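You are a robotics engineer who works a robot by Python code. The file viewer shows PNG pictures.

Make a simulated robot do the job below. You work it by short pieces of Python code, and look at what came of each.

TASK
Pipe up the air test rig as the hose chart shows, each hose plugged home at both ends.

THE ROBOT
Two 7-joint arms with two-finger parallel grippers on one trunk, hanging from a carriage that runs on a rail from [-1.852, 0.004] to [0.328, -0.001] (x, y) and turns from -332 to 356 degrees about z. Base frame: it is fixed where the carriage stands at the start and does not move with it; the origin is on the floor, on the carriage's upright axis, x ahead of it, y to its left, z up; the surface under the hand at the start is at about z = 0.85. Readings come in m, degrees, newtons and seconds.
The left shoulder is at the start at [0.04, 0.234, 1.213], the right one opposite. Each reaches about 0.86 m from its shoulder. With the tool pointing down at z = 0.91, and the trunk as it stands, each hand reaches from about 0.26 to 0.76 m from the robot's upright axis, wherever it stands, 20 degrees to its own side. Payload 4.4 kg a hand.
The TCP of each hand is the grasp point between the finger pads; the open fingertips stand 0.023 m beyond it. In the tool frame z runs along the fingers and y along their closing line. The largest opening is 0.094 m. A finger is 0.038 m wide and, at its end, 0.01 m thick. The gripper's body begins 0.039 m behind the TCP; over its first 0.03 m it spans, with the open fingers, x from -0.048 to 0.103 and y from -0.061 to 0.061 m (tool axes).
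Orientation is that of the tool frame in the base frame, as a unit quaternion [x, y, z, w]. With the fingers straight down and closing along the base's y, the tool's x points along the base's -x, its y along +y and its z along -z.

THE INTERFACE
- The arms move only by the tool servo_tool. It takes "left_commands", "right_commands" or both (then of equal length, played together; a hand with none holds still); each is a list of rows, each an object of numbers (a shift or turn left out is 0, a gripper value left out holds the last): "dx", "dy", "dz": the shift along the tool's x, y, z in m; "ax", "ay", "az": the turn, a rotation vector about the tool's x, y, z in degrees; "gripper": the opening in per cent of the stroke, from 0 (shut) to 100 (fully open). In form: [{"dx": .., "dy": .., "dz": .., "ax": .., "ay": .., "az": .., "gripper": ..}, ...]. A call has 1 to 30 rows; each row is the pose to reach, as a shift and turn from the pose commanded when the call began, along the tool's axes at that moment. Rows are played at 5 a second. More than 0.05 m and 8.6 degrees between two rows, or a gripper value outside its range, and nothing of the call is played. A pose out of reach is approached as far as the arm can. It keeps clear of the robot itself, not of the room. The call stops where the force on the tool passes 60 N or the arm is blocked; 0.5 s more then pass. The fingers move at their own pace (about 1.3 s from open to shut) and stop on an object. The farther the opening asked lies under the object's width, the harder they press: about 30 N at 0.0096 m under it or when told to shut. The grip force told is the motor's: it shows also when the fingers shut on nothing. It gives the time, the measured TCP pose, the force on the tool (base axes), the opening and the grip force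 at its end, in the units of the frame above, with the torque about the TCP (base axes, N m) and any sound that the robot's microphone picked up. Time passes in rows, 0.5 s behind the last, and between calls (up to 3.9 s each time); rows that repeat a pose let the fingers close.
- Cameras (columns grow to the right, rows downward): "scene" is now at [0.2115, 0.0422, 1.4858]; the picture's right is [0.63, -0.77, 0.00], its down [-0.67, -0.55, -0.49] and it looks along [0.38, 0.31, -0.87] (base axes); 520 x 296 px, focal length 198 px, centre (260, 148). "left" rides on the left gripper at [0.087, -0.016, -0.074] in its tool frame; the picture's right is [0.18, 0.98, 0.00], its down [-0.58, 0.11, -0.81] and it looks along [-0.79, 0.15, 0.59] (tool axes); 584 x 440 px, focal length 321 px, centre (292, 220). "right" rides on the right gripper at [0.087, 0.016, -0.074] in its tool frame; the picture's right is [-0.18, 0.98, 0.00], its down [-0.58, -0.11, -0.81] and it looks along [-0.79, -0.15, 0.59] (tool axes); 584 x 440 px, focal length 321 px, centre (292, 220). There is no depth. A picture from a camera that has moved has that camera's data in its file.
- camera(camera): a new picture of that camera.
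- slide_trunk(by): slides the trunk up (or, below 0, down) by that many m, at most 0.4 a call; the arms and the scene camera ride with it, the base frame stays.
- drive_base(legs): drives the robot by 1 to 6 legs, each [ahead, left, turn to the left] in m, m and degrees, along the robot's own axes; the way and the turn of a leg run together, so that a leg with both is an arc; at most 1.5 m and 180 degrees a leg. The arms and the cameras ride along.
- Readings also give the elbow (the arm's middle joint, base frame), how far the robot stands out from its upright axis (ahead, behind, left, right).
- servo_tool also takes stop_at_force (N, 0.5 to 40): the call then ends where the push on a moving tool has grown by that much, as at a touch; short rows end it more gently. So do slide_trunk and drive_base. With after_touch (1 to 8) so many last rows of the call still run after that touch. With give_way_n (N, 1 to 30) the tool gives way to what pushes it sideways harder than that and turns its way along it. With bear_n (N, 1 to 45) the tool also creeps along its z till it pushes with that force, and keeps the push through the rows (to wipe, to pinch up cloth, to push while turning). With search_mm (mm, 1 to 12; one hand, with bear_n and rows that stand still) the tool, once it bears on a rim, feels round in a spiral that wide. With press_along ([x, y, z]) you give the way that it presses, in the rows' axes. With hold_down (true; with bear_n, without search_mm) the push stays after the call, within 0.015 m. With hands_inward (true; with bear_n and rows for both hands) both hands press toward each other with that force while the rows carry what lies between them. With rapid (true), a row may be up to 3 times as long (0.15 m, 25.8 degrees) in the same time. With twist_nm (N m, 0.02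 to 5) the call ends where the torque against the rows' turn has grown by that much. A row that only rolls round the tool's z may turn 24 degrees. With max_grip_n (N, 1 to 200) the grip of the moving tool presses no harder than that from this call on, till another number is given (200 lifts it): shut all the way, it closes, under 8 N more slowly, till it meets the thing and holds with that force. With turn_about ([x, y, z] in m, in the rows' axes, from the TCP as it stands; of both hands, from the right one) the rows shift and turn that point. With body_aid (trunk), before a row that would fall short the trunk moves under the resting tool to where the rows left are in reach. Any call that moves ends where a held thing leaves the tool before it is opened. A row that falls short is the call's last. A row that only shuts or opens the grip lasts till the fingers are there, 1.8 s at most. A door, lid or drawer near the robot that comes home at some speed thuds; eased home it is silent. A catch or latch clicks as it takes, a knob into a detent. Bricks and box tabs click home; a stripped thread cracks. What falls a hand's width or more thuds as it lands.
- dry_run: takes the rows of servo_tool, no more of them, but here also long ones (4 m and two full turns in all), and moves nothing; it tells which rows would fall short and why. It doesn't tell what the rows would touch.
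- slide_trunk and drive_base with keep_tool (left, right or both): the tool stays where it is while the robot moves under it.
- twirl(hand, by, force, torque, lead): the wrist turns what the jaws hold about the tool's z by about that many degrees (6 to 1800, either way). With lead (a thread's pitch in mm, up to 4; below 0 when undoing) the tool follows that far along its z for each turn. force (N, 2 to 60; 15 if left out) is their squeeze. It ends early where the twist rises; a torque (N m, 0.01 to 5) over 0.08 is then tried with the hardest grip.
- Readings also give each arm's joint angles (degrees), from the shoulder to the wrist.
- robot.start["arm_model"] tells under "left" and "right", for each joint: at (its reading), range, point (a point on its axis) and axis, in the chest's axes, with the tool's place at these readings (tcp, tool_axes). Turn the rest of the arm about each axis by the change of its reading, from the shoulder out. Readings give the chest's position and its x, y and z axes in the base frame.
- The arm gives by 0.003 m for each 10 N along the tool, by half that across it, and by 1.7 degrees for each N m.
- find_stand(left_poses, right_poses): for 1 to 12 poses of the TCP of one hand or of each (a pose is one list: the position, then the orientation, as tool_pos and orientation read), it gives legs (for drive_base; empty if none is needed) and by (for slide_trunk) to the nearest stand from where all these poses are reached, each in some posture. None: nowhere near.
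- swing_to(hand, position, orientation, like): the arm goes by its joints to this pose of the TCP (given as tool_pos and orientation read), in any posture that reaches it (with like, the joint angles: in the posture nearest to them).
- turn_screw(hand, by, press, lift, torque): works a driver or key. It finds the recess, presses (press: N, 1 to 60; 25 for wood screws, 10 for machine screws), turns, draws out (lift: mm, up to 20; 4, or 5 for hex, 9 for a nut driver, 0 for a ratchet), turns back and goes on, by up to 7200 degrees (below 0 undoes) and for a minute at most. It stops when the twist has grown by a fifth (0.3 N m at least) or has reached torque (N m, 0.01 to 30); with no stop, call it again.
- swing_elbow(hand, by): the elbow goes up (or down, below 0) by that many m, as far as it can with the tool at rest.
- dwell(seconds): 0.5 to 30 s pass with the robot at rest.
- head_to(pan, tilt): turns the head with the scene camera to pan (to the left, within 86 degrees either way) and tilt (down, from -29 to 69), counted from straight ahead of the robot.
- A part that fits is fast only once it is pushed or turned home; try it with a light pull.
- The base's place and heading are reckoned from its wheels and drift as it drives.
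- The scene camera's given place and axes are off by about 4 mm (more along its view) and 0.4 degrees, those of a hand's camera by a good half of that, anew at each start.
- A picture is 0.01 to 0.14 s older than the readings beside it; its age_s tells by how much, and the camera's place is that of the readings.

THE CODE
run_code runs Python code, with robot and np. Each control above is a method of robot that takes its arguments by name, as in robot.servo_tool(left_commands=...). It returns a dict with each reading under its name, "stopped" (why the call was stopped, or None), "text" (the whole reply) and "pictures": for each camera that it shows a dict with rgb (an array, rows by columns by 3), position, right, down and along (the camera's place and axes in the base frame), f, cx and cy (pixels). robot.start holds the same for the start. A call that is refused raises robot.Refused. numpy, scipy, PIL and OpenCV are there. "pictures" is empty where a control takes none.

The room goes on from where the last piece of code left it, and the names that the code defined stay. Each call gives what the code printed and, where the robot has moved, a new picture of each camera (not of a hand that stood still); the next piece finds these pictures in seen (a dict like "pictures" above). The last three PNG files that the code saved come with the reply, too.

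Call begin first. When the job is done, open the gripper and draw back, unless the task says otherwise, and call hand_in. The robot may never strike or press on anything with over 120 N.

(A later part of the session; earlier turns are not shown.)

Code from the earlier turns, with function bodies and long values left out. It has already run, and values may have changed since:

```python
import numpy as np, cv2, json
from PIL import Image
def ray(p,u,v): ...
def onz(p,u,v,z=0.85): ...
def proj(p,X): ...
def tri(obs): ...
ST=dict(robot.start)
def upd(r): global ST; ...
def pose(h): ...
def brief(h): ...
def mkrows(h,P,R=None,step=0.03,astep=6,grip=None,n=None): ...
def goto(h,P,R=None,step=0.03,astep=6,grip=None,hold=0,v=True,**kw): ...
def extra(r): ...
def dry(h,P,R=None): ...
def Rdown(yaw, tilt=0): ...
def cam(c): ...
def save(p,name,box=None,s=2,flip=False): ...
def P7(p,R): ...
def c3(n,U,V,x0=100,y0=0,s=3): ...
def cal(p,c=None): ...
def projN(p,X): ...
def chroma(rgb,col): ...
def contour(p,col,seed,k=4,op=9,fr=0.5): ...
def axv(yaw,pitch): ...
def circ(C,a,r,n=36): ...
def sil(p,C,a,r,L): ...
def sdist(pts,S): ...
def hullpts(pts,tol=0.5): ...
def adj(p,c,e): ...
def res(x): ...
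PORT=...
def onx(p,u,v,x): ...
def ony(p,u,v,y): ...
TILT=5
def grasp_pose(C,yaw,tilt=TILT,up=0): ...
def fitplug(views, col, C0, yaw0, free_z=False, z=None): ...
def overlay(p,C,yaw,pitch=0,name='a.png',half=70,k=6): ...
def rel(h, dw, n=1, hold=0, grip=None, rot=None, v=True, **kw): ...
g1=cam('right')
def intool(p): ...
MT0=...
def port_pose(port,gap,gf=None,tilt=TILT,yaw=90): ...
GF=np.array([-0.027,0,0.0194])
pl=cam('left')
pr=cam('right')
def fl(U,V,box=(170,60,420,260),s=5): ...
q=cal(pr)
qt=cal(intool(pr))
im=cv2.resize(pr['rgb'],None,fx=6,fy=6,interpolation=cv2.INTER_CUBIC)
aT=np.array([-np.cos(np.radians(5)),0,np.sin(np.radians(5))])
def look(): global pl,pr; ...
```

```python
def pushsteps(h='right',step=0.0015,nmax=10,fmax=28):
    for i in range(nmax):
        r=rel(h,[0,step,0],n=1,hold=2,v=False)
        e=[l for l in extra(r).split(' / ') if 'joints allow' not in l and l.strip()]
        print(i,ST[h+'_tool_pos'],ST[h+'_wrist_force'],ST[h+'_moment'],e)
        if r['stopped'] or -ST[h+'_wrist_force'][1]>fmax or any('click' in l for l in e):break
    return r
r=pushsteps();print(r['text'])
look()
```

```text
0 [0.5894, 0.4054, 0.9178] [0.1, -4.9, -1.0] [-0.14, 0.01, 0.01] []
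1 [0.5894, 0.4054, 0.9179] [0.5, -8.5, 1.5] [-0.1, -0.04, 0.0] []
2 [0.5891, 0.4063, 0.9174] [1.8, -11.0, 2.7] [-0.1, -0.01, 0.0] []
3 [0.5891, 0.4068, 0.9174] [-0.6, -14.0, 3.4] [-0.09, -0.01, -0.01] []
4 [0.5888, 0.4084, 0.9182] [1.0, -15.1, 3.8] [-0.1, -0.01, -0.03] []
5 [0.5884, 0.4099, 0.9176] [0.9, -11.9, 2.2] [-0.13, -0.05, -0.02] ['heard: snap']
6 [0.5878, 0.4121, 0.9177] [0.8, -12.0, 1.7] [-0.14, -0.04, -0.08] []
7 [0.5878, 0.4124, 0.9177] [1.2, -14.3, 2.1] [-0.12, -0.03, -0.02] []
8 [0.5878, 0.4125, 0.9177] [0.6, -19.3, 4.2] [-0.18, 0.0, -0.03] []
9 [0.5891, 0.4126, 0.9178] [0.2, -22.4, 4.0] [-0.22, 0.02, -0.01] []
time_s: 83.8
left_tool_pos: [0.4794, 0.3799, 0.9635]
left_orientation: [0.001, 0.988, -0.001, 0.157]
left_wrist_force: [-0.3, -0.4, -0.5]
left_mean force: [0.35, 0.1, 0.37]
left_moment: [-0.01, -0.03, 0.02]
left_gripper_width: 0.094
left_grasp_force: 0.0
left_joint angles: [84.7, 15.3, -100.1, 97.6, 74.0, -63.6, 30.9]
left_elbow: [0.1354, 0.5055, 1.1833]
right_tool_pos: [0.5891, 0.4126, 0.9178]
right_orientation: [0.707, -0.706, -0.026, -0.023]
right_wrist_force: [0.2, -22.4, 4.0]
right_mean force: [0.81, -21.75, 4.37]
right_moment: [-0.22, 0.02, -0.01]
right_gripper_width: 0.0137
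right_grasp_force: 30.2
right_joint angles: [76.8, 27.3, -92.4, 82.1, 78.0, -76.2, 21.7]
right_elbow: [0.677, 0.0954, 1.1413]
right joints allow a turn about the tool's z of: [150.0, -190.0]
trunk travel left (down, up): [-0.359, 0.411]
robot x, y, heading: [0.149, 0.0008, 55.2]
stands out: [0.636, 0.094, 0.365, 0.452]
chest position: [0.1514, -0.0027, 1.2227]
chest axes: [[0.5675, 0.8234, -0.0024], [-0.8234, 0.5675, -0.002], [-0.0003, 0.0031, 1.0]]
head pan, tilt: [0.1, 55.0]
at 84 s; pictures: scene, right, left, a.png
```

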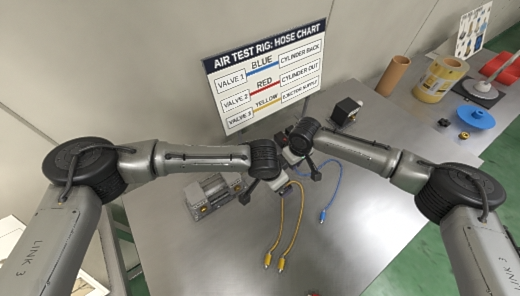

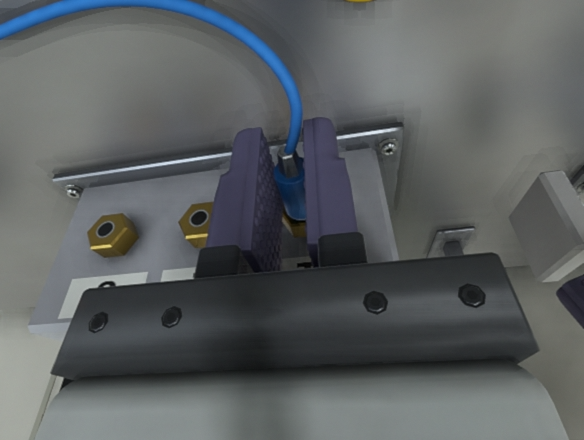

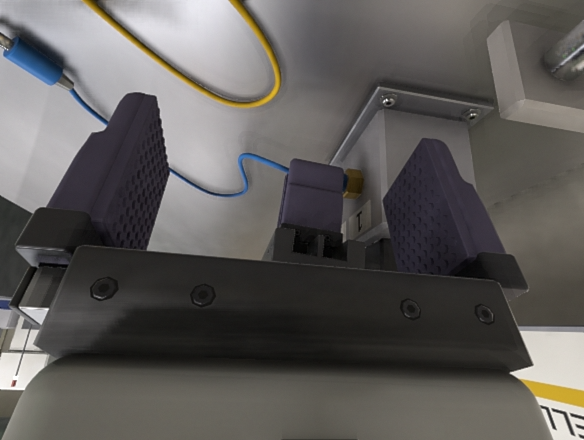

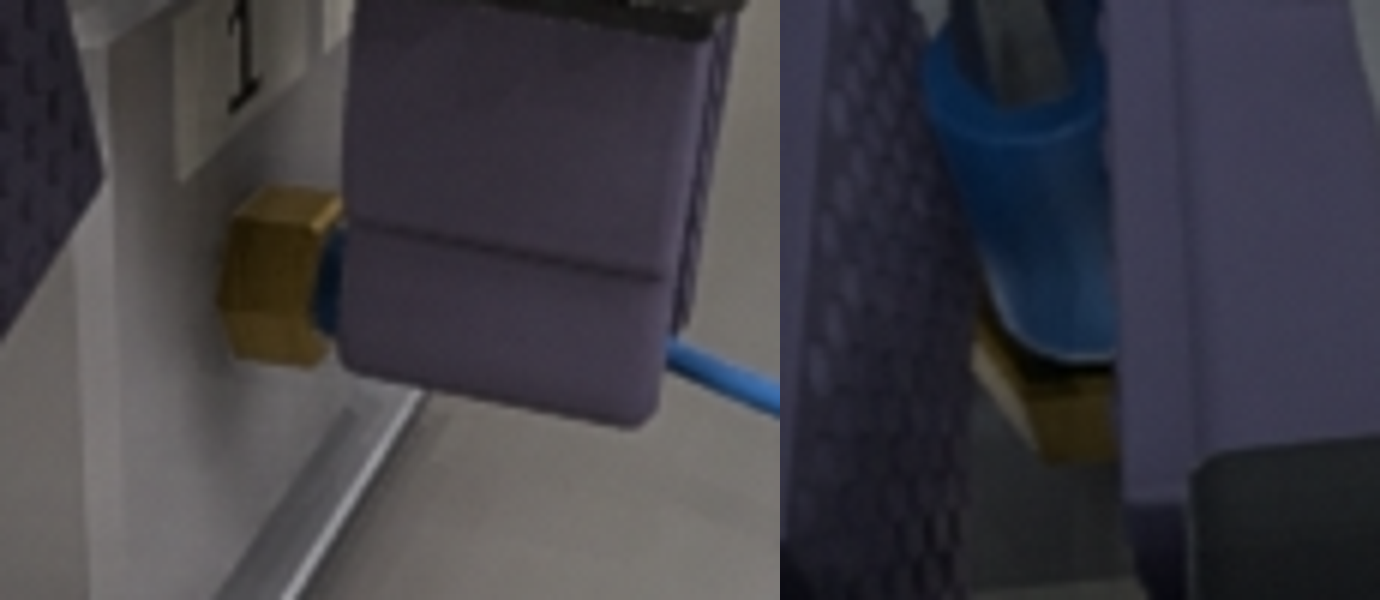

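```python
def Fm(h='right'): return np.array(ST.get(h+'_mean force',ST[h+'_wrist_force']))
def relax(h='right',target=0,k=0.00038,tol=1.0,nmax=6):
    for i in range(nmax):
        F=Fm(h);e=F[1]-target
        if abs(e)<tol and i>0:break
        d=np.array([np.clip(F[0]*0.0002,-.001,.001),np.clip(e*k,-0.006,0.006),np.clip(F[2]*0.00005,-.001,.001)])
        r=rel(h,d,n=2,hold=3,v=False)
        print('  ',d,ST[h+'_tool_pos'],Fm(h),[l for l in extra(r).split(' / ') if 'joints allow' not in l and l.strip()])
relax(target=0);print('pull');relax(target=4.5);look();print('back');relax(target=0)
```

```text
[ 0.0002 -0.006   0.0002] [0.5891, 0.4125, 0.9176] [ 1.07 -8.51 -0.46] []
   [ 0.0002 -0.0032 -0.    ] [0.5891, 0.4124, 0.9175] [ 1.07 -2.44 -2.22] []
   [ 0.0002 -0.0009 -0.0001] [0.5891, 0.4123, 0.9174] [ 2.8  -0.39 -3.05] []
pull
   [ 0.0006 -0.0019 -0.0002] [0.5892, 0.4122, 0.9173] [ 0.92  4.02 -4.71] []
back
   [ 0.0002  0.0015 -0.0002] [0.5892, 0.4123, 0.9173] [ 0.87  0.71 -3.33] []
at 89 s; pictures: scene, left, a.png
```

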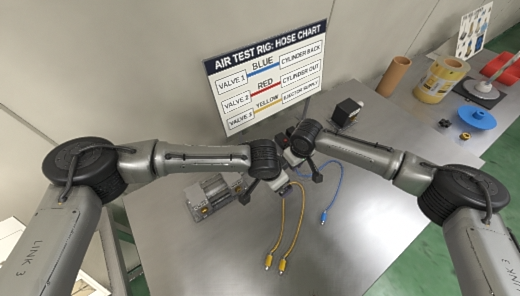

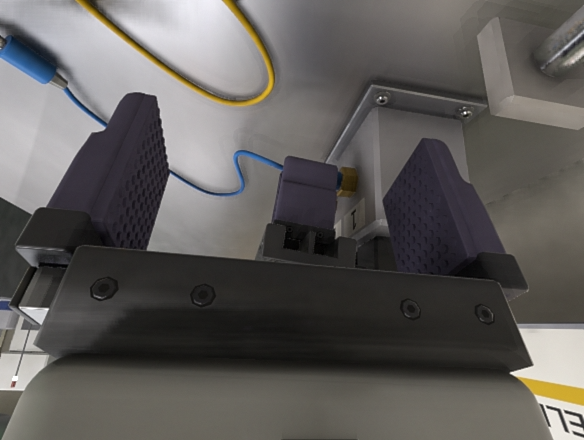

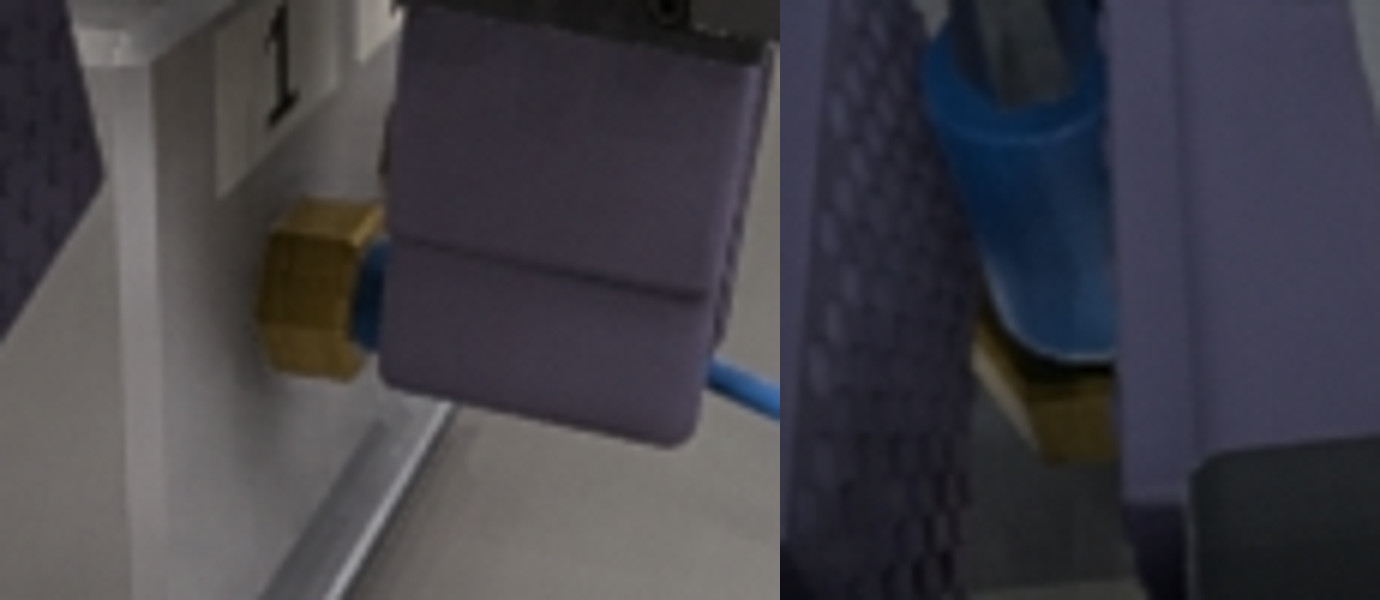

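```python
def release(h='right',g=30):
    rel(h,[0,0,0],grip=g,hold=1,v=False)
    rel(h,[0,-0.012,0.012],n=2,v=False)
    rel(h,[0,-0.03,0.04],n=3,hold=1)
release()
pl=cam('left');save(pl,'b.png',box=(170,60,420,260),s=4,flip=True)
goto('left',[0.40,0.36,1.02],Rdown(0,18))
goto('left',[0.26,0.365,1.0],Rdown(0,18));print(ST['left_elbow'])
CB=np.array([0.5612,0.2255,0.8575]);YB=214
goto('right',[0.58,0.27,0.97],Rdown(120,5))
P,R=grasp_pose(CB,YB,up=0.06);goto('right',P,R,hold=2,grip=32)
p=cam('right');save(p,'a.png',box=(150,0,450,250),s=3)
```

```text
right t 92.5 pos [0.588  0.3693 0.9693] x [ 0.    -0.996 -0.09 ] z [ 0.     0.09  -0.996] F [0.2, 1.1, 0.2] M [0.01, 0.01, 0.0] w 0.0287 g 0.1 J [79.8, 35.6, -90.2, 96.5, 78.8, -80.2, 26.8] stop None
    right joints allow a turn about the tool's z of: [150.0, -200.0]
left t 93.7 pos [0.3985 0.3622 1.0196] x [-0.95   0.002 -0.312] z [ 0.312  0.002 -0.95 ] F [0.0, 0.0, 0.7] M [0.01, -0.03, -0.02] w 0.094 g 0.0 J [89.4, 25.2, -97.6, 117.2, 74.3, -69.0, 39.6] stop None
left t 95.1 pos [0.2616 0.363  1.002 ] x [-0.95   0.004 -0.312] z [ 0.312  0.001 -0.95 ] F [0.2, 0.0, -0.1] M [-0.01, 0.01, -0.05] w 0.094 g 0.0 J [85.9, 45.5, -101.9, 138.0, 65.0, -68.3, 41.1] stop None
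[-0.0615, 0.5405, 1.2035]
right t 96.5 pos [0.5812 0.2693 0.9691] x [ 0.501 -0.86  -0.094] z [-0.044  0.083 -0.996] F [-0.4, 0.2, -0.4] M [-0.01, 0.02, 0.01] w 0.0287 g 0.1 J [77.9, 49.2, -91.9, 114.8, 77.8, -77.9, 1.8] stop None
right t 100.1 pos [0.5748 0.2358 0.9341] x [ 0.829  0.553 -0.086] z [-0.067 -0.054 -0.996] F [0.2, 0.2, -0.4] M [0.0, 0.01, 0.01] w 0.0303 g 0.0 J [80.8, 49.5, -101.2, 115.4, 81.5, -76.8, -91.2] stop None
at 100 s; pictures: scene, right, left, b.png, a.png
```

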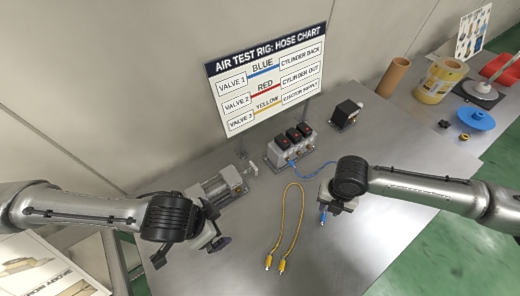

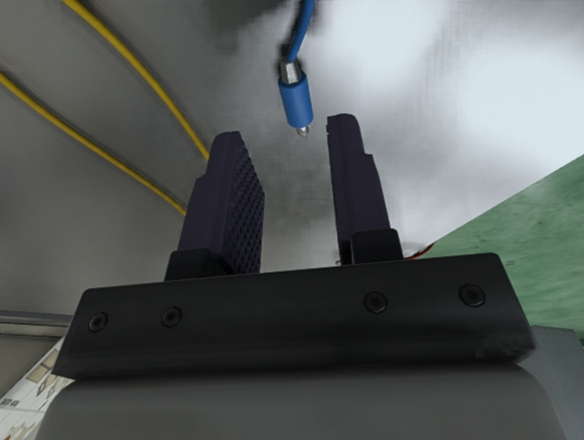

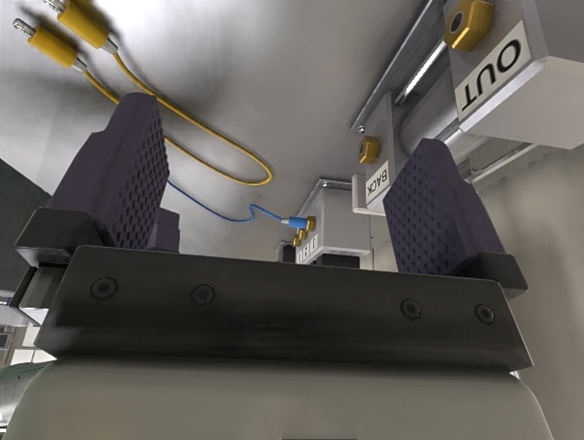

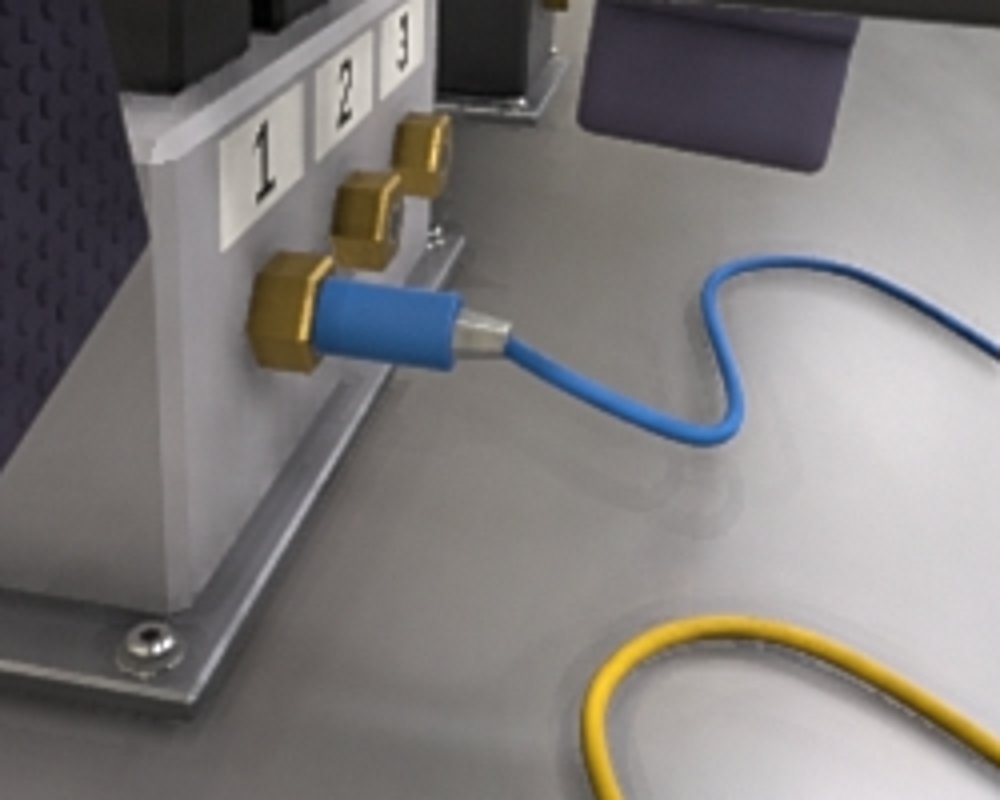

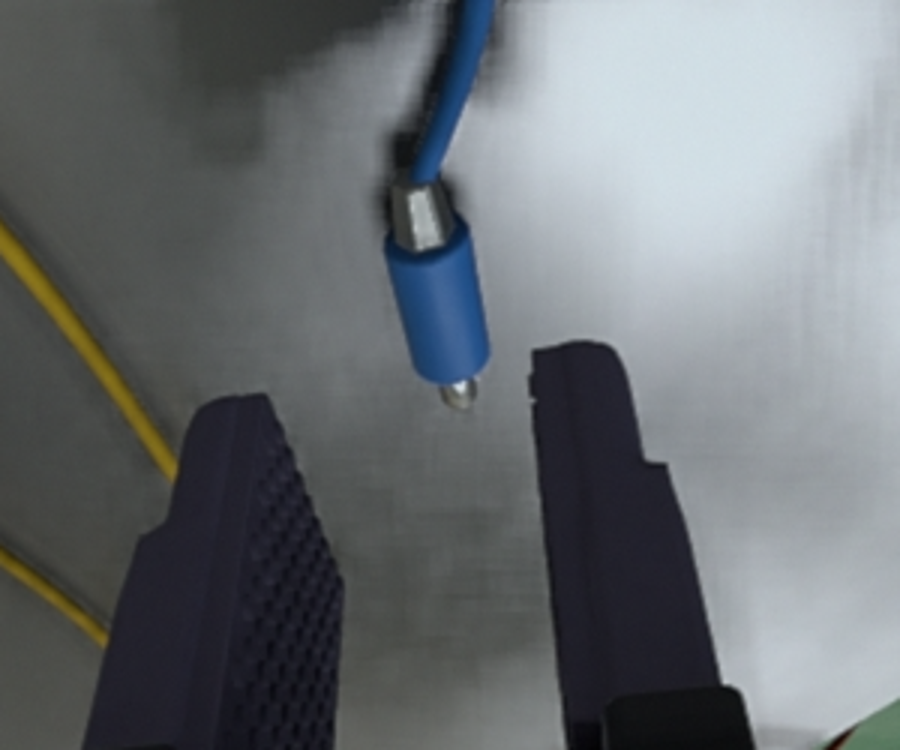

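```python
def pick(col,C,Y,h='right',g=32,seed=None,close=True):
    p=cam(h);C,Y,_,c=fitplug([(p,seed if seed is not None else proj(cal(p),C))],col,C,Y,z=0.8575);print('fit',C,Y,c)
    P,R=grasp_pose(C,Y);P[2]=0.8746+0.025;goto(h,P,R,step=0.015,hold=3,grip=g,v=False)
    p=cam(h);C,Y,_,c=fitplug([(p,proj(cal(p),C))],col,C,Y,z=0.8575);print('fit',C,Y,c)
    overlay(p,C,Y,name='b.png',k=4)
    if c>30: print('bad fit');return C,Y
    P,R=grasp_pose(C,Y);P[2]=0.8746+0.004;goto(h,P,R,step=0.01,hold=2,stop_at_force=5)
    if ST['stopped']: return C,Y
    rel(h,[0,0,-0.008],n=10,stop_at_force=3,v=False);brief(h)
    if close and ST[h+'_tool_pos'][2]<0.8765:
        rel(h,[0,0,0.0003],v=False);rel(h,[0,0,0],grip=0,hold=2,v=False)
        rel(h,[0,0,0.04],n=4,hold=2)
        g=cam(h);a=np.hstack([gg['rgb'][110:260,220:380] for gg in (g1,g)])
        Image.fromarray(a).resize((1280,600),Image.BICUBIC).save('a.png')
    return C,Y
CB,YB=pick('blue',CB,YB)
```

```text
fit [0.5602 0.2252 0.8571] 214.2292559391026 6.236597708499352
fit [0.5613 0.2258 0.8572] 214.3808884918852 6.973930198077926
right t 102.8 pos [0.5741 0.2349 0.8784] x [ 0.824  0.559 -0.091] z [-0.077 -0.049 -0.996] F [-0.8, -0.3, -0.3] M [-0.01, -0.03, 0.02] w 0.0303 g 0.0 J [75.1, 47.9, -102.9, 111.2, 76.6, -72.0, -93.0] stop None
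right t 104.9 pos [0.5741 0.2353 0.8745] x [ 0.825  0.559 -0.09 ] z [-0.075 -0.05  -0.996] F [0.2, 0.3, 0.0] M [0.02, -0.03, -0.01] w 0.0303 g 0.0 J [74.7, 47.7, -103.0, 110.9, 76.3, -71.7, -92.9] stop stopped in row 8 (right hand): the force on the tool changed by as much as was asked; the commanded pose now lies on the row's line, as far along as the tool got
right t 107.8 pos [0.5744 0.2333 0.9141] x [ 0.824  0.56  -0.09 ] z [-0.074 -0.052 -0.996] F [0.8, 0.4, -0.7] M [0.02, -0.03, -0.01] w 0.0136 g 30.1 J [78.0, 49.3, -100.9, 114.2, 79.5, -75.4, -92.3] stop None
    right joints allow a turn about the tool's z of: [270.0, -80.0]
at 108 s; pictures: scene, right, b.png, a.png
```

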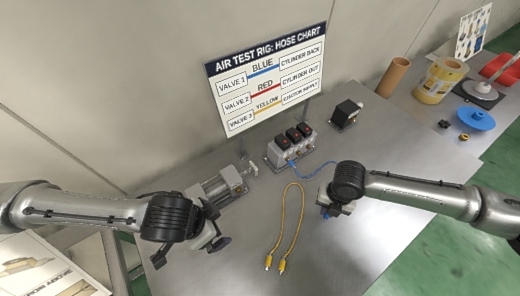

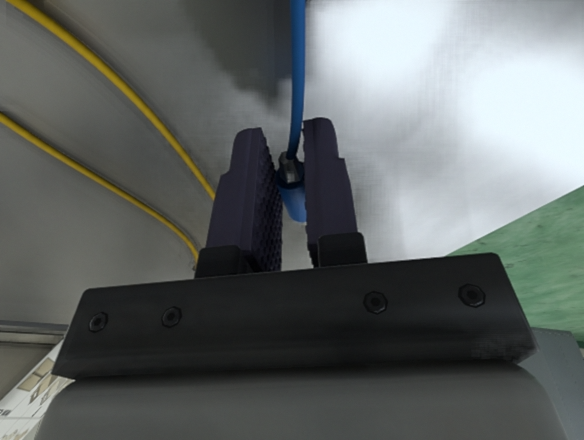

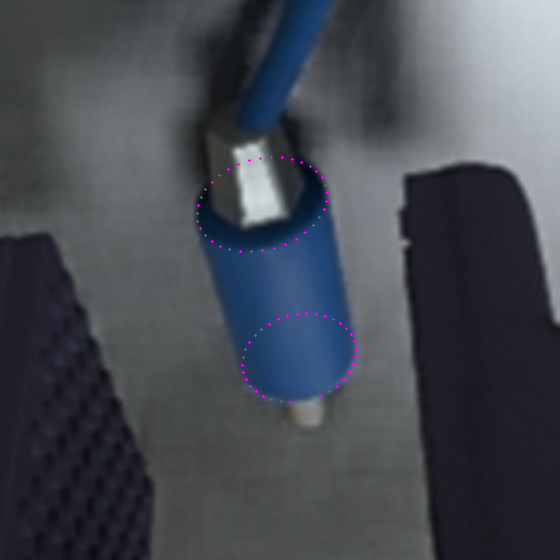

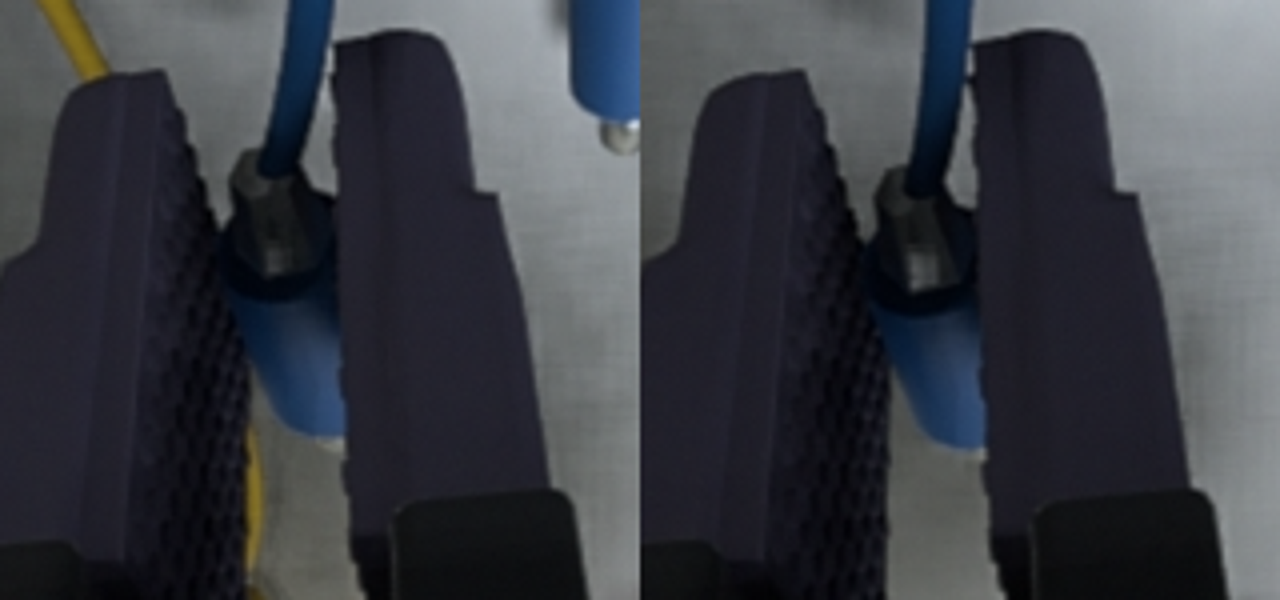

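```python
def front_pose(port,gap,ext=0.0):
    # TCP pose with the sleeve front 'gap' before the mouth; ext: plug stands out that much more than the first one
    return np.array(port)+[0.0007,-0.0258-gap-ext,0.0187],Rdown(90,TILT)
goto('right',[0.55,0.25,0.95],Rdown(190,5))
goto('right',[0.40,0.33,0.95],Rdown(90,5))
P,R=front_pose(PORT['back'],0.022,0.002);print(P)
goto('right',P,R,step=0.015,hold=2)
goto('left',[0.268,0.377,0.975],Rdown(0,15),hold=2);print(ST['left_elbow'])
def look(P=None):
    global pl,pr
    pl=cam('left');pr=cam('right')
    u,v=(340,180) if P is None else np.round(proj(pl,P)).astype(int)
    box=(u-70,v-50,u+60,v+50)
    a=Image.fromarray(pl['rgb']).crop(box).resize((780,600),Image.BICUBIC).rotate(180)
    b=Image.fromarray(pr['rgb']).crop((250,160,350,260)).resize((600,600),Image.BICUBIC)
    Image.fromarray(np.hstack([a,b])).save('a.png')
    global LB;LB=box
def side(x,**pts):
    for n,uv in pts.items(): print(n,onx(pl,*fl(*uv,box=LB,s=6),x))
look(PORT['back'])
```

```text
right t 109.3 pos [0.549  0.252  0.9497] x [ 0.98   0.177 -0.088] z [-0.087 -0.018 -0.996] F [-0.1, -0.7, 0.2] M [0.01, 0.02, -0.01] w 0.0136 g 30.3 J [79.3, 47.2, -96.7, 116.9, 81.4, -78.3, -64.3] stop None
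right t 113.1 pos [0.4013 0.3297 0.9512] x [-0.001 -0.996 -0.092] z [ 0.001  0.092 -0.996] F [0.8, 0.1, 0.1] M [0.01, -0.01, 0.0] w 0.0136 g 30.5 J [72.6, 23.1, -90.2, 114.8, 68.2, -87.5, 57.2] stop None
[0.3782 0.3889 0.9179]
right t 114.7 pos [0.379  0.3903 0.9185] x [ 0.    -0.996 -0.089] z [ 0.001  0.089 -0.996] F [0.2, 0.7, 0.3] M [0.02, 0.0, -0.03] w 0.0135 g 29.8 J [70.5, 14.3, -91.1, 100.4, 66.3, -84.6, 52.4] stop None
left t 115.4 pos [0.268  0.3749 0.9744] x [-0.967  0.002 -0.256] z [ 0.256  0.004 -0.967] F [-0.3, -1.1, -0.4] M [-0.03, 0.0, 0.0] w 0.094 g 0.1 J [84.6, 43.9, -103.2, 133.5, 65.8, -68.8, 38.3] stop None
[-0.049, 0.5365, 1.1945]
at 115 s; pictures: scene, right, left, a.png
```

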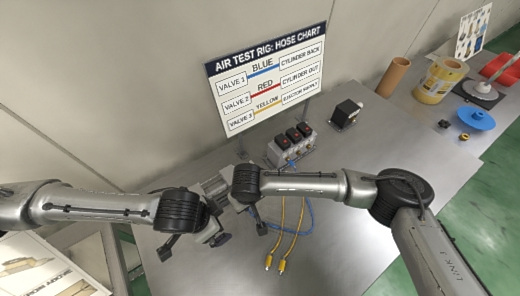

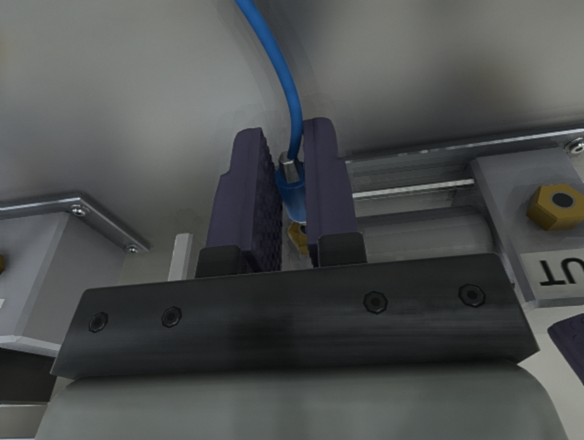

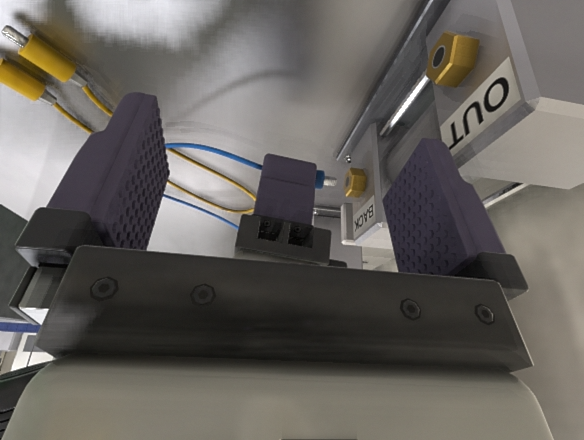

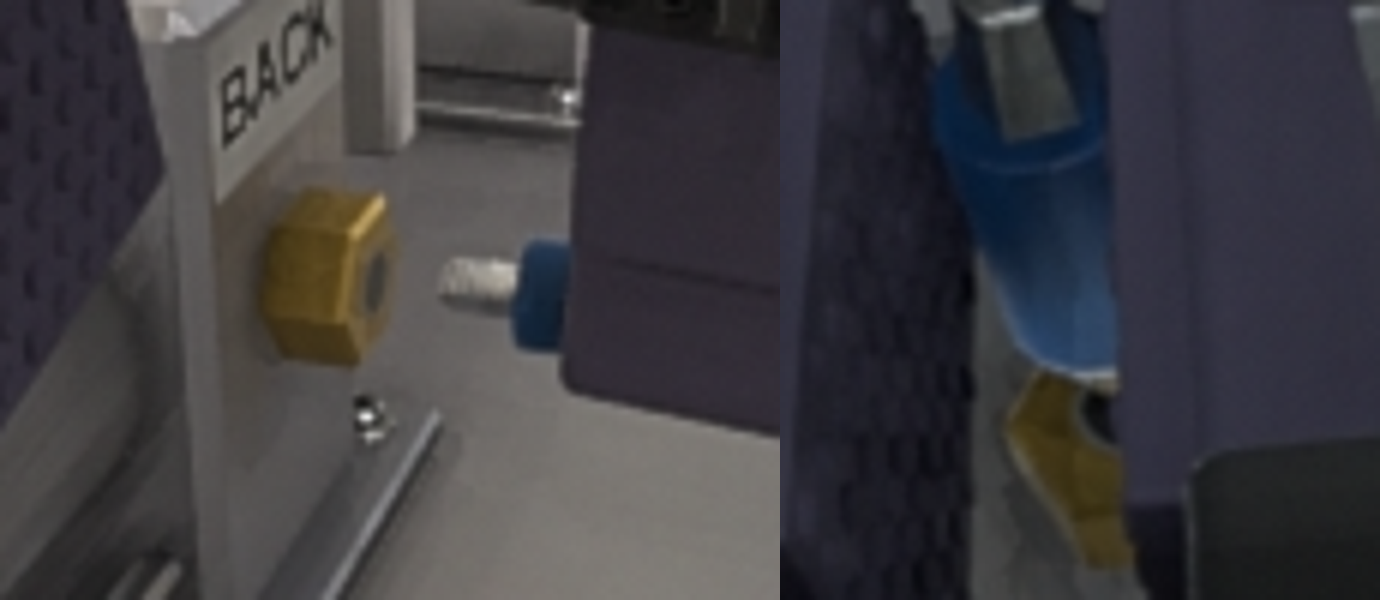

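```python
side(0.3775,port=(374,283),tip=(440,281),front=(520,294))
def lvl(U,V,dz=-0.0187,raw=False):
    u,v=(U,V) if raw else (250+(U-780)/6,160+V/6)
    o,d=ray(cal(MT0),u,v);R=Rdown(90,TILT);o=R.apply(o);d=R.apply(d)
    return o+d*(dz-o[2])/d[2]
print('ref 15mm',lvl(287.5,238.8,-0.0169,raw=True),'ref 3mm',lvl(977,385),'now',lvl(1003,428,-0.0195))
```

```text
port [0.3775 0.4369 0.902 ]
tip [0.3775 0.4279 0.9036]
front [0.3775 0.4172 0.9032]
ref 15mm [ 0.0127  0.0559 -0.0169] ref 3mm [ 0.0126  0.0432 -0.0187] now [ 0.0122  0.0523 -0.0195]
at 115 s; pictures: none, as the robot has not moved
```

```python
rel('right',[-0.0002,0.006,-0.0013],n=2,hold=2,v=False)
look(PORT['back']);Image.open('a.png').save('b.png')
rel('right',[0,0.016,0],n=16,stop_at_force=7)
look(PORT['back'])
```

```text
right t 119.3 pos [0.378  0.403  0.9183] x [-0.007 -0.996 -0.088] z [ 0.003  0.088 -0.996] F [2.2, 0.4, 0.1] M [0.01, 0.02, -0.03] w 0.0135 g 30.4 J [70.6, 12.7, -90.7, 97.0, 66.6, -84.4, 51.0] stop stopped in row 12 (right hand): the force on the tool changed by as much as was asked; the commanded pose now lies on the row's line, as far along as the tool got
    right joints allow a turn about the tool's z of: [150.0, -230.0] / stopped in row 12 (right hand): the force on the tool changed by as much as was asked; the commanded pose now lies on the row's line, as far along as the tool got
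at 119 s; pictures: scene, right, b.png, a.png
```

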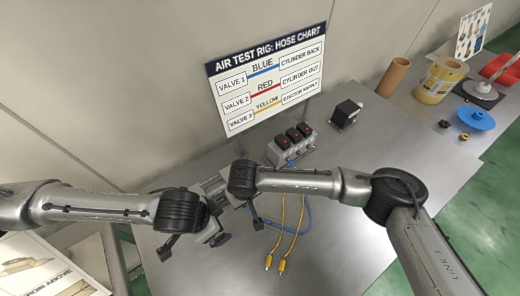

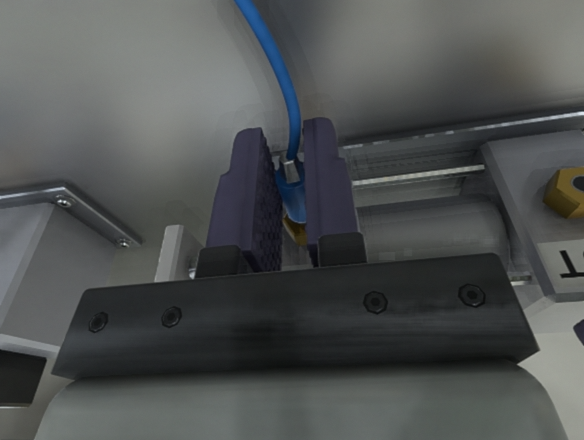

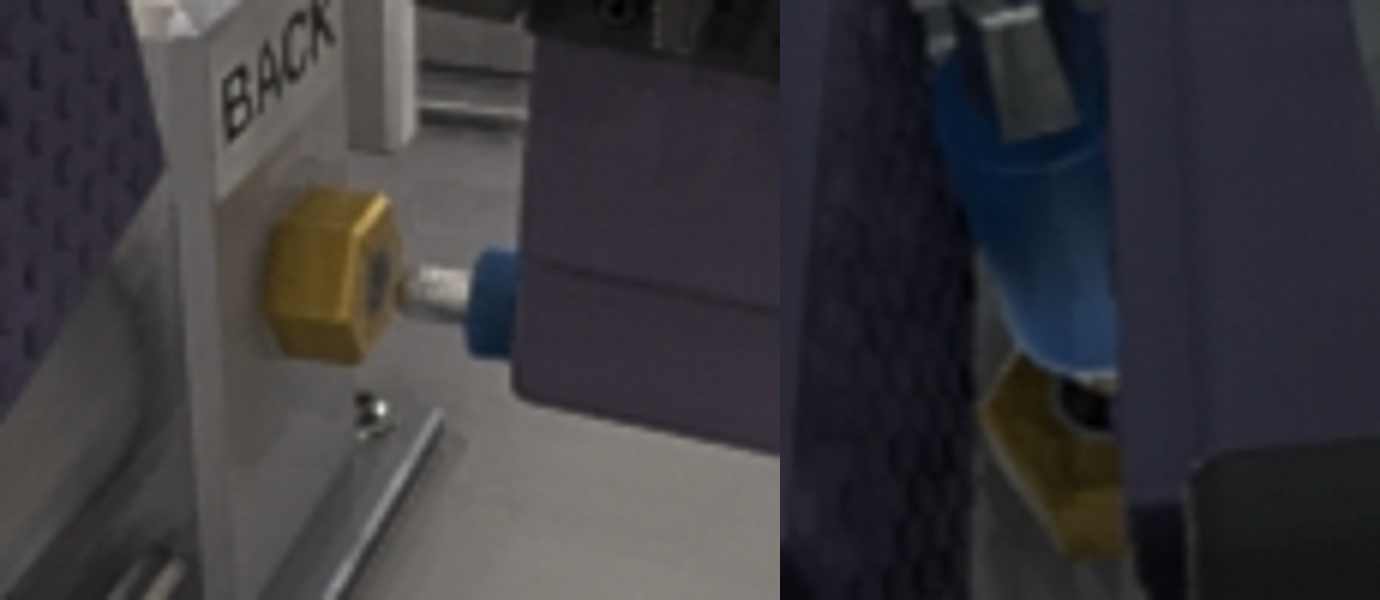

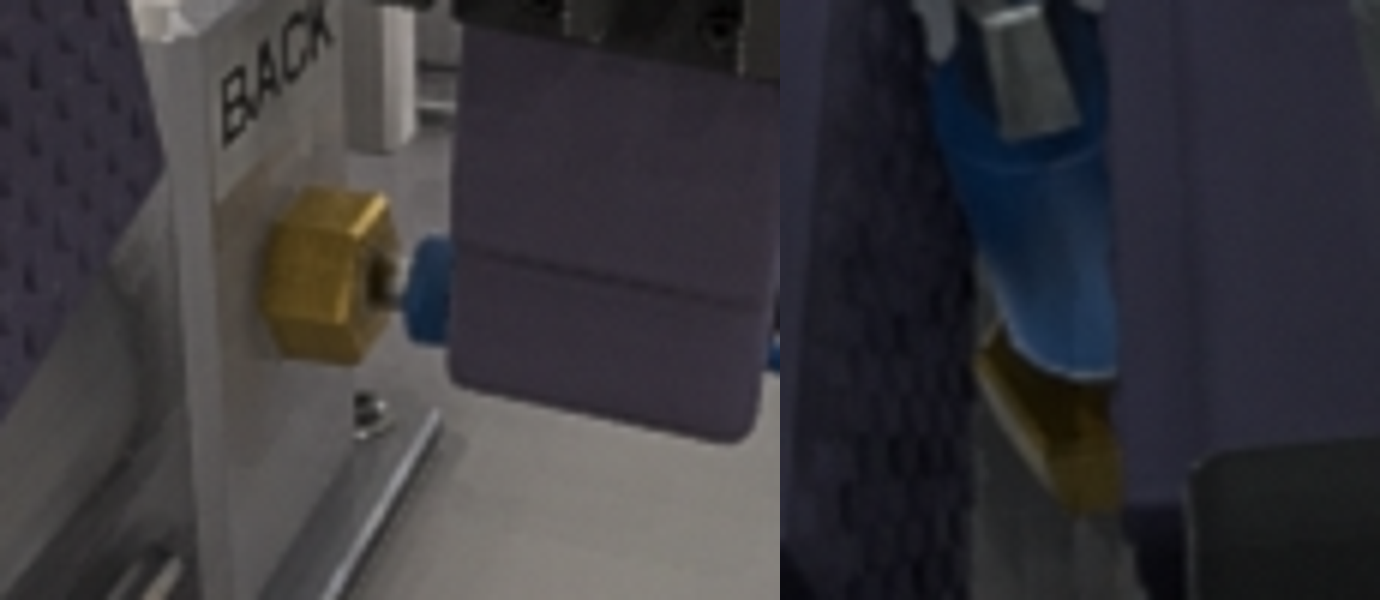

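```python
def pushhome(h='right',step=0.0017,nmax=16,fmax=27):
    snapped=False
    for i in range(nmax):
        F=Fm(h) if i else np.zeros(3)
        r=rel(h,[np.clip(F[0]*0.0001,-.0004,.0004),step,0],n=1,hold=2,v=False)
        e=[l for l in extra(r).split(' / ') if 'joints allow' not in l and l.strip()]
        print(i,ST[h+'_tool_pos'],Fm(h),ST[h+'_moment'],e)
        if any('snap' in l for l in e):snapped=True
        f=-Fm(h)[1]
        if r['stopped'] or f>fmax or (snapped and f>19):break
    return snapped
ok=pushhome();look(PORT['back']);Image.open('a.png').save('b.png')
if ok:
    relax(target=0);print('pull');relax(target=4.5);look(PORT['back']);print('back');relax(target=0)
```

```text
0 [0.3783, 0.403, 0.9182] [ 2.19 -4.19  1.82] [-0.02, -0.04, -0.12] []
1 [0.3783, 0.4034, 0.9183] [ 2.49 -7.04  2.06] [-0.07, -0.03, -0.13] []
2 [0.3785, 0.4054, 0.9175] [ 2.61 -9.25  2.8 ] [-0.07, -0.06, -0.1] []
3 [0.3789, 0.4049, 0.9177] [  2.65 -11.84   3.6 ] [-0.09, -0.04, -0.1] []
4 [0.379, 0.406, 0.9178] [  2.   -14.92   4.47] [-0.09, -0.03, -0.05] []
5 [0.3793, 0.4101, 0.9173] [  1.79 -11.78   3.01] [-0.06, -0.05, -0.08] ['heard: snap']
6 [0.3783, 0.4104, 0.9163] [  2.12 -12.3    3.77] [-0.13, -0.07, -0.06] []
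7 [0.3783, 0.4105, 0.9163] [  1.86 -16.18   4.45] [-0.08, -0.02, -0.1] []
8 [0.3784, 0.4106, 0.9162] [  0.09 -19.44   5.83] [-0.18, -0.02, -0.04] []
   [ 0.     -0.006   0.0003] [0.3783, 0.4106, 0.9161] [ 0.34 -5.72 -1.25] []
   [ 0.0001 -0.0022 -0.0001] [0.3783, 0.4105, 0.916] [-0.49 -1.05 -2.75] []
   [-0.0001 -0.0004 -0.0001] [0.3783, 0.4105, 0.916] [-1.32 -1.51 -2.7 ] []
   [-0.0003 -0.0006 -0.0001] [0.3783, 0.4104, 0.9159] [ 0.16  0.07 -0.63] []
pull
   [ 0.     -0.0017 -0.    ] [0.3783, 0.4103, 0.9158] [-0.76  3.36 -0.88] []
   [-0.0002 -0.0004 -0.    ] [0.3783, 0.4103, 0.9158] [-0.08  5.88 -3.92] []
   [-0.      0.0005 -0.0002] [0.3795, 0.411, 0.9161] [ 0.26  4.97 -1.76] []
back
   [ 0.0001  0.0019 -0.0001] [0.3795, 0.411, 0.9162] [-0.1  -0.19  0.14] []
at 134 s; pictures: scene, right, b.png, a.png
```

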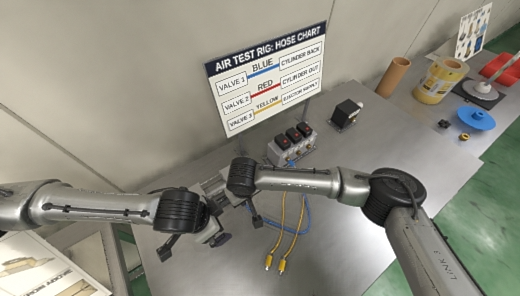

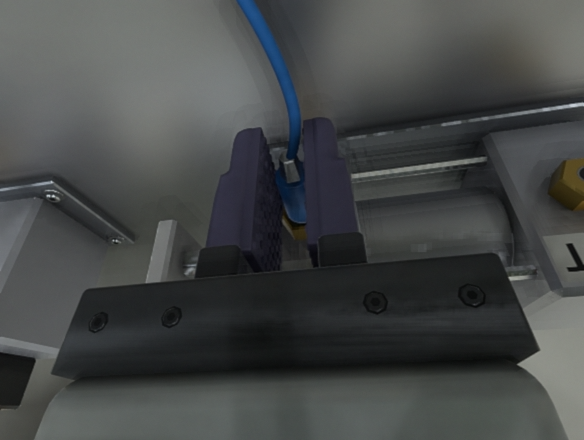

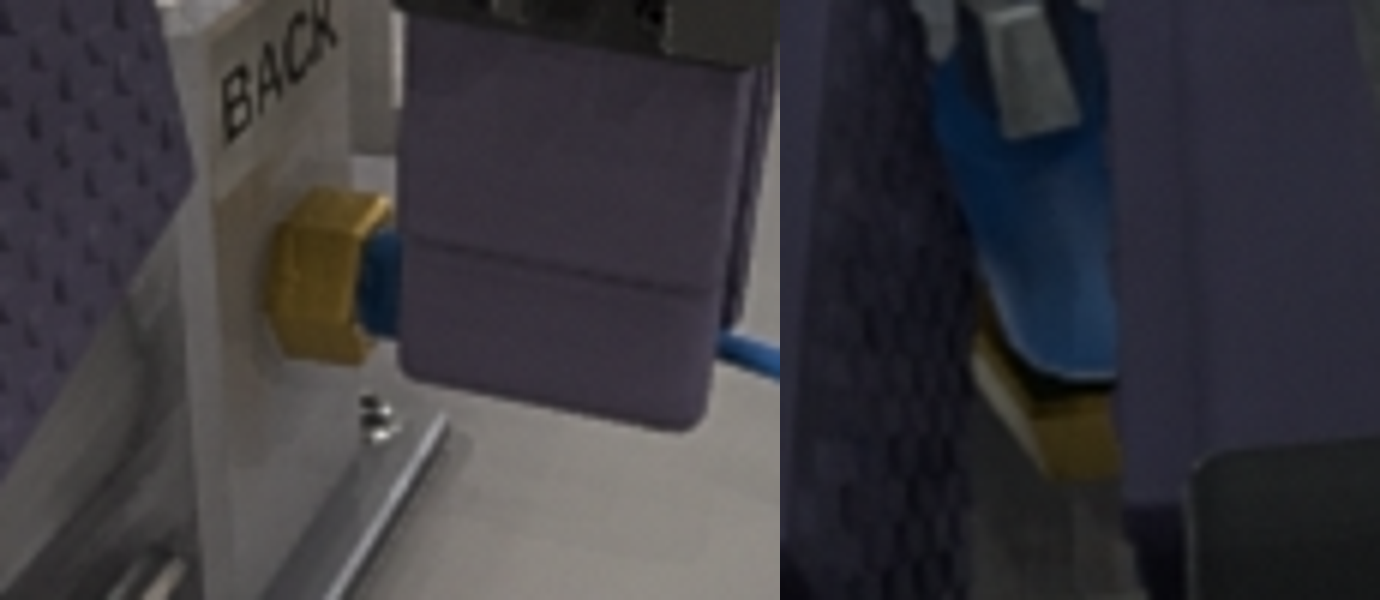

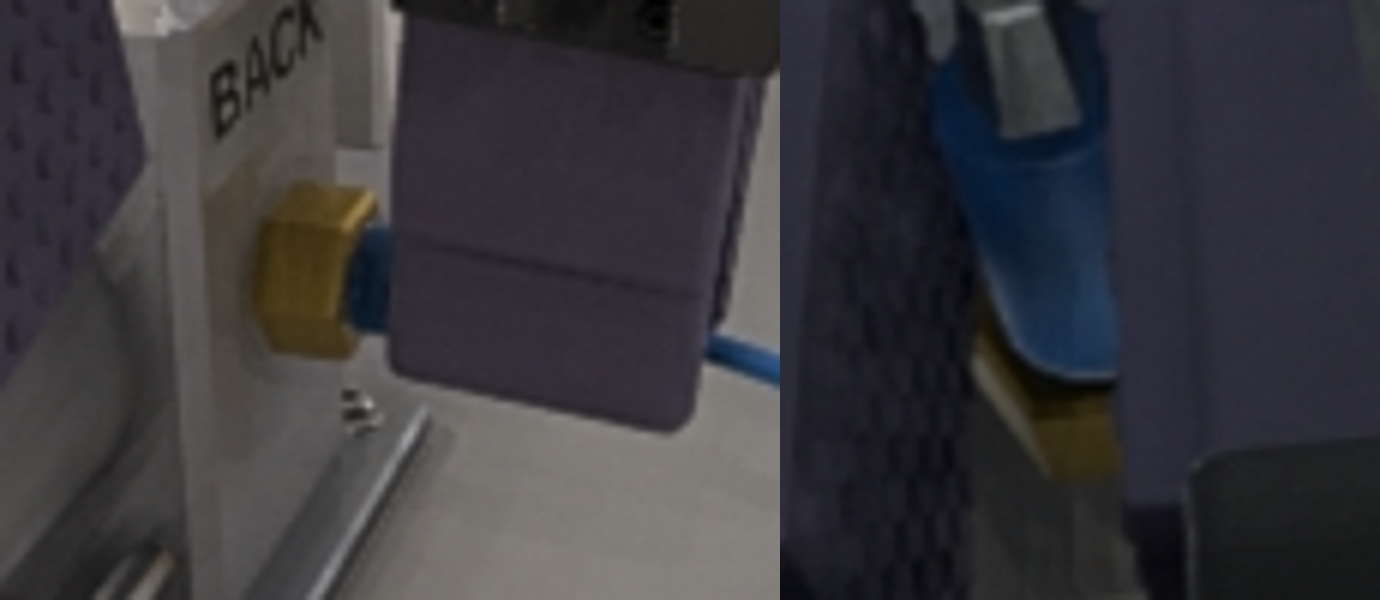

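```python
release()
pl=cam('left');save(pl,'b.png',box=(170,60,420,260),s=4,flip=True)
goto('left',[0.22,0.40,1.05],Rdown(10,10));print(ST['left_elbow'])
goto('left',[0.12,0.42,1.1],Rdown(30,0));print(ST['left_elbow'],ST['stands out'])
CY2=np.array([0.368,0.200,0.8575]);CY1=np.array([0.341,0.229,0.8575])
goto('right',[0.42,0.28,0.98],Rdown(110,5))
P,R=grasp_pose(CY2,220,up=0.06);dry('right',P,R);goto('right',P,R,hold=2,grip=32)
p=cam('right');save(p,'a.png',box=(150,0,450,250),s=3)
```

```text
right t 137.4 pos [0.3793 0.3684 0.9707] x [ 0.001 -0.996 -0.09 ] z [-0.003  0.09  -0.996] F [0.7, 1.0, 0.5] M [0.0, 0.03, -0.04] w 0.0288 g 0.0 J [73.3, 16.8, -87.3, 107.9, 70.0, -89.6, 55.6] stop None
    right joints allow a turn about the tool's z of: [130.0, -230.0]
left t 138.6 pos [0.2202 0.3973 1.0512] x [-0.97  -0.169 -0.174] z [ 0.171  0.031 -0.985] F [0.1, 0.2, 0.7] M [-0.02, 0.04, -0.02] w 0.094 g 0.0 J [93.6, 52.1, -97.7, 138.3, 81.0, -77.6, 41.6] stop None
[-0.1046, 0.5327, 1.2399]
left t 139.9 pos [0.1199 0.4221 1.1008] x [-0.865 -0.502  0.002] z [ 0.002 -0.006 -1.   ] F [-0.4, -1.1, 0.6] M [0.01, -0.04, 0.03] w 0.094 g 0.0 J [101.1, 67.8, -95.6, 141.5, 96.5, -89.5, 48.3] stop None
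[-0.2033, 0.4967, 1.2595] [0.483, 0.094, 0.635, 0.369]
right t 141.1 pos [0.4181 0.2815 0.9816] x [ 0.34  -0.936 -0.089] z [-0.032  0.083 -0.996] F [0.8, 0.0, -0.8] M [0.0, -0.01, 0.01] w 0.0288 g 0.0 J [73.7, 30.9, -88.4, 124.8, 71.5, -88.2, 38.7] stop None
every row is in reach
right t 145.4 pos [0.3807 0.2096 0.9331] x [ 0.764  0.639 -0.087] z [-0.064 -0.059 -0.996] F [0.0, 0.1, 0.4] M [0.05, -0.02, 0.01] w 0.0302 g 0.2 J [78.2, 29.2, -104.1, 131.6, 73.5, -80.1, -60.1] stop None
at 145 s; pictures: scene, right, left, b.png, a.png
```

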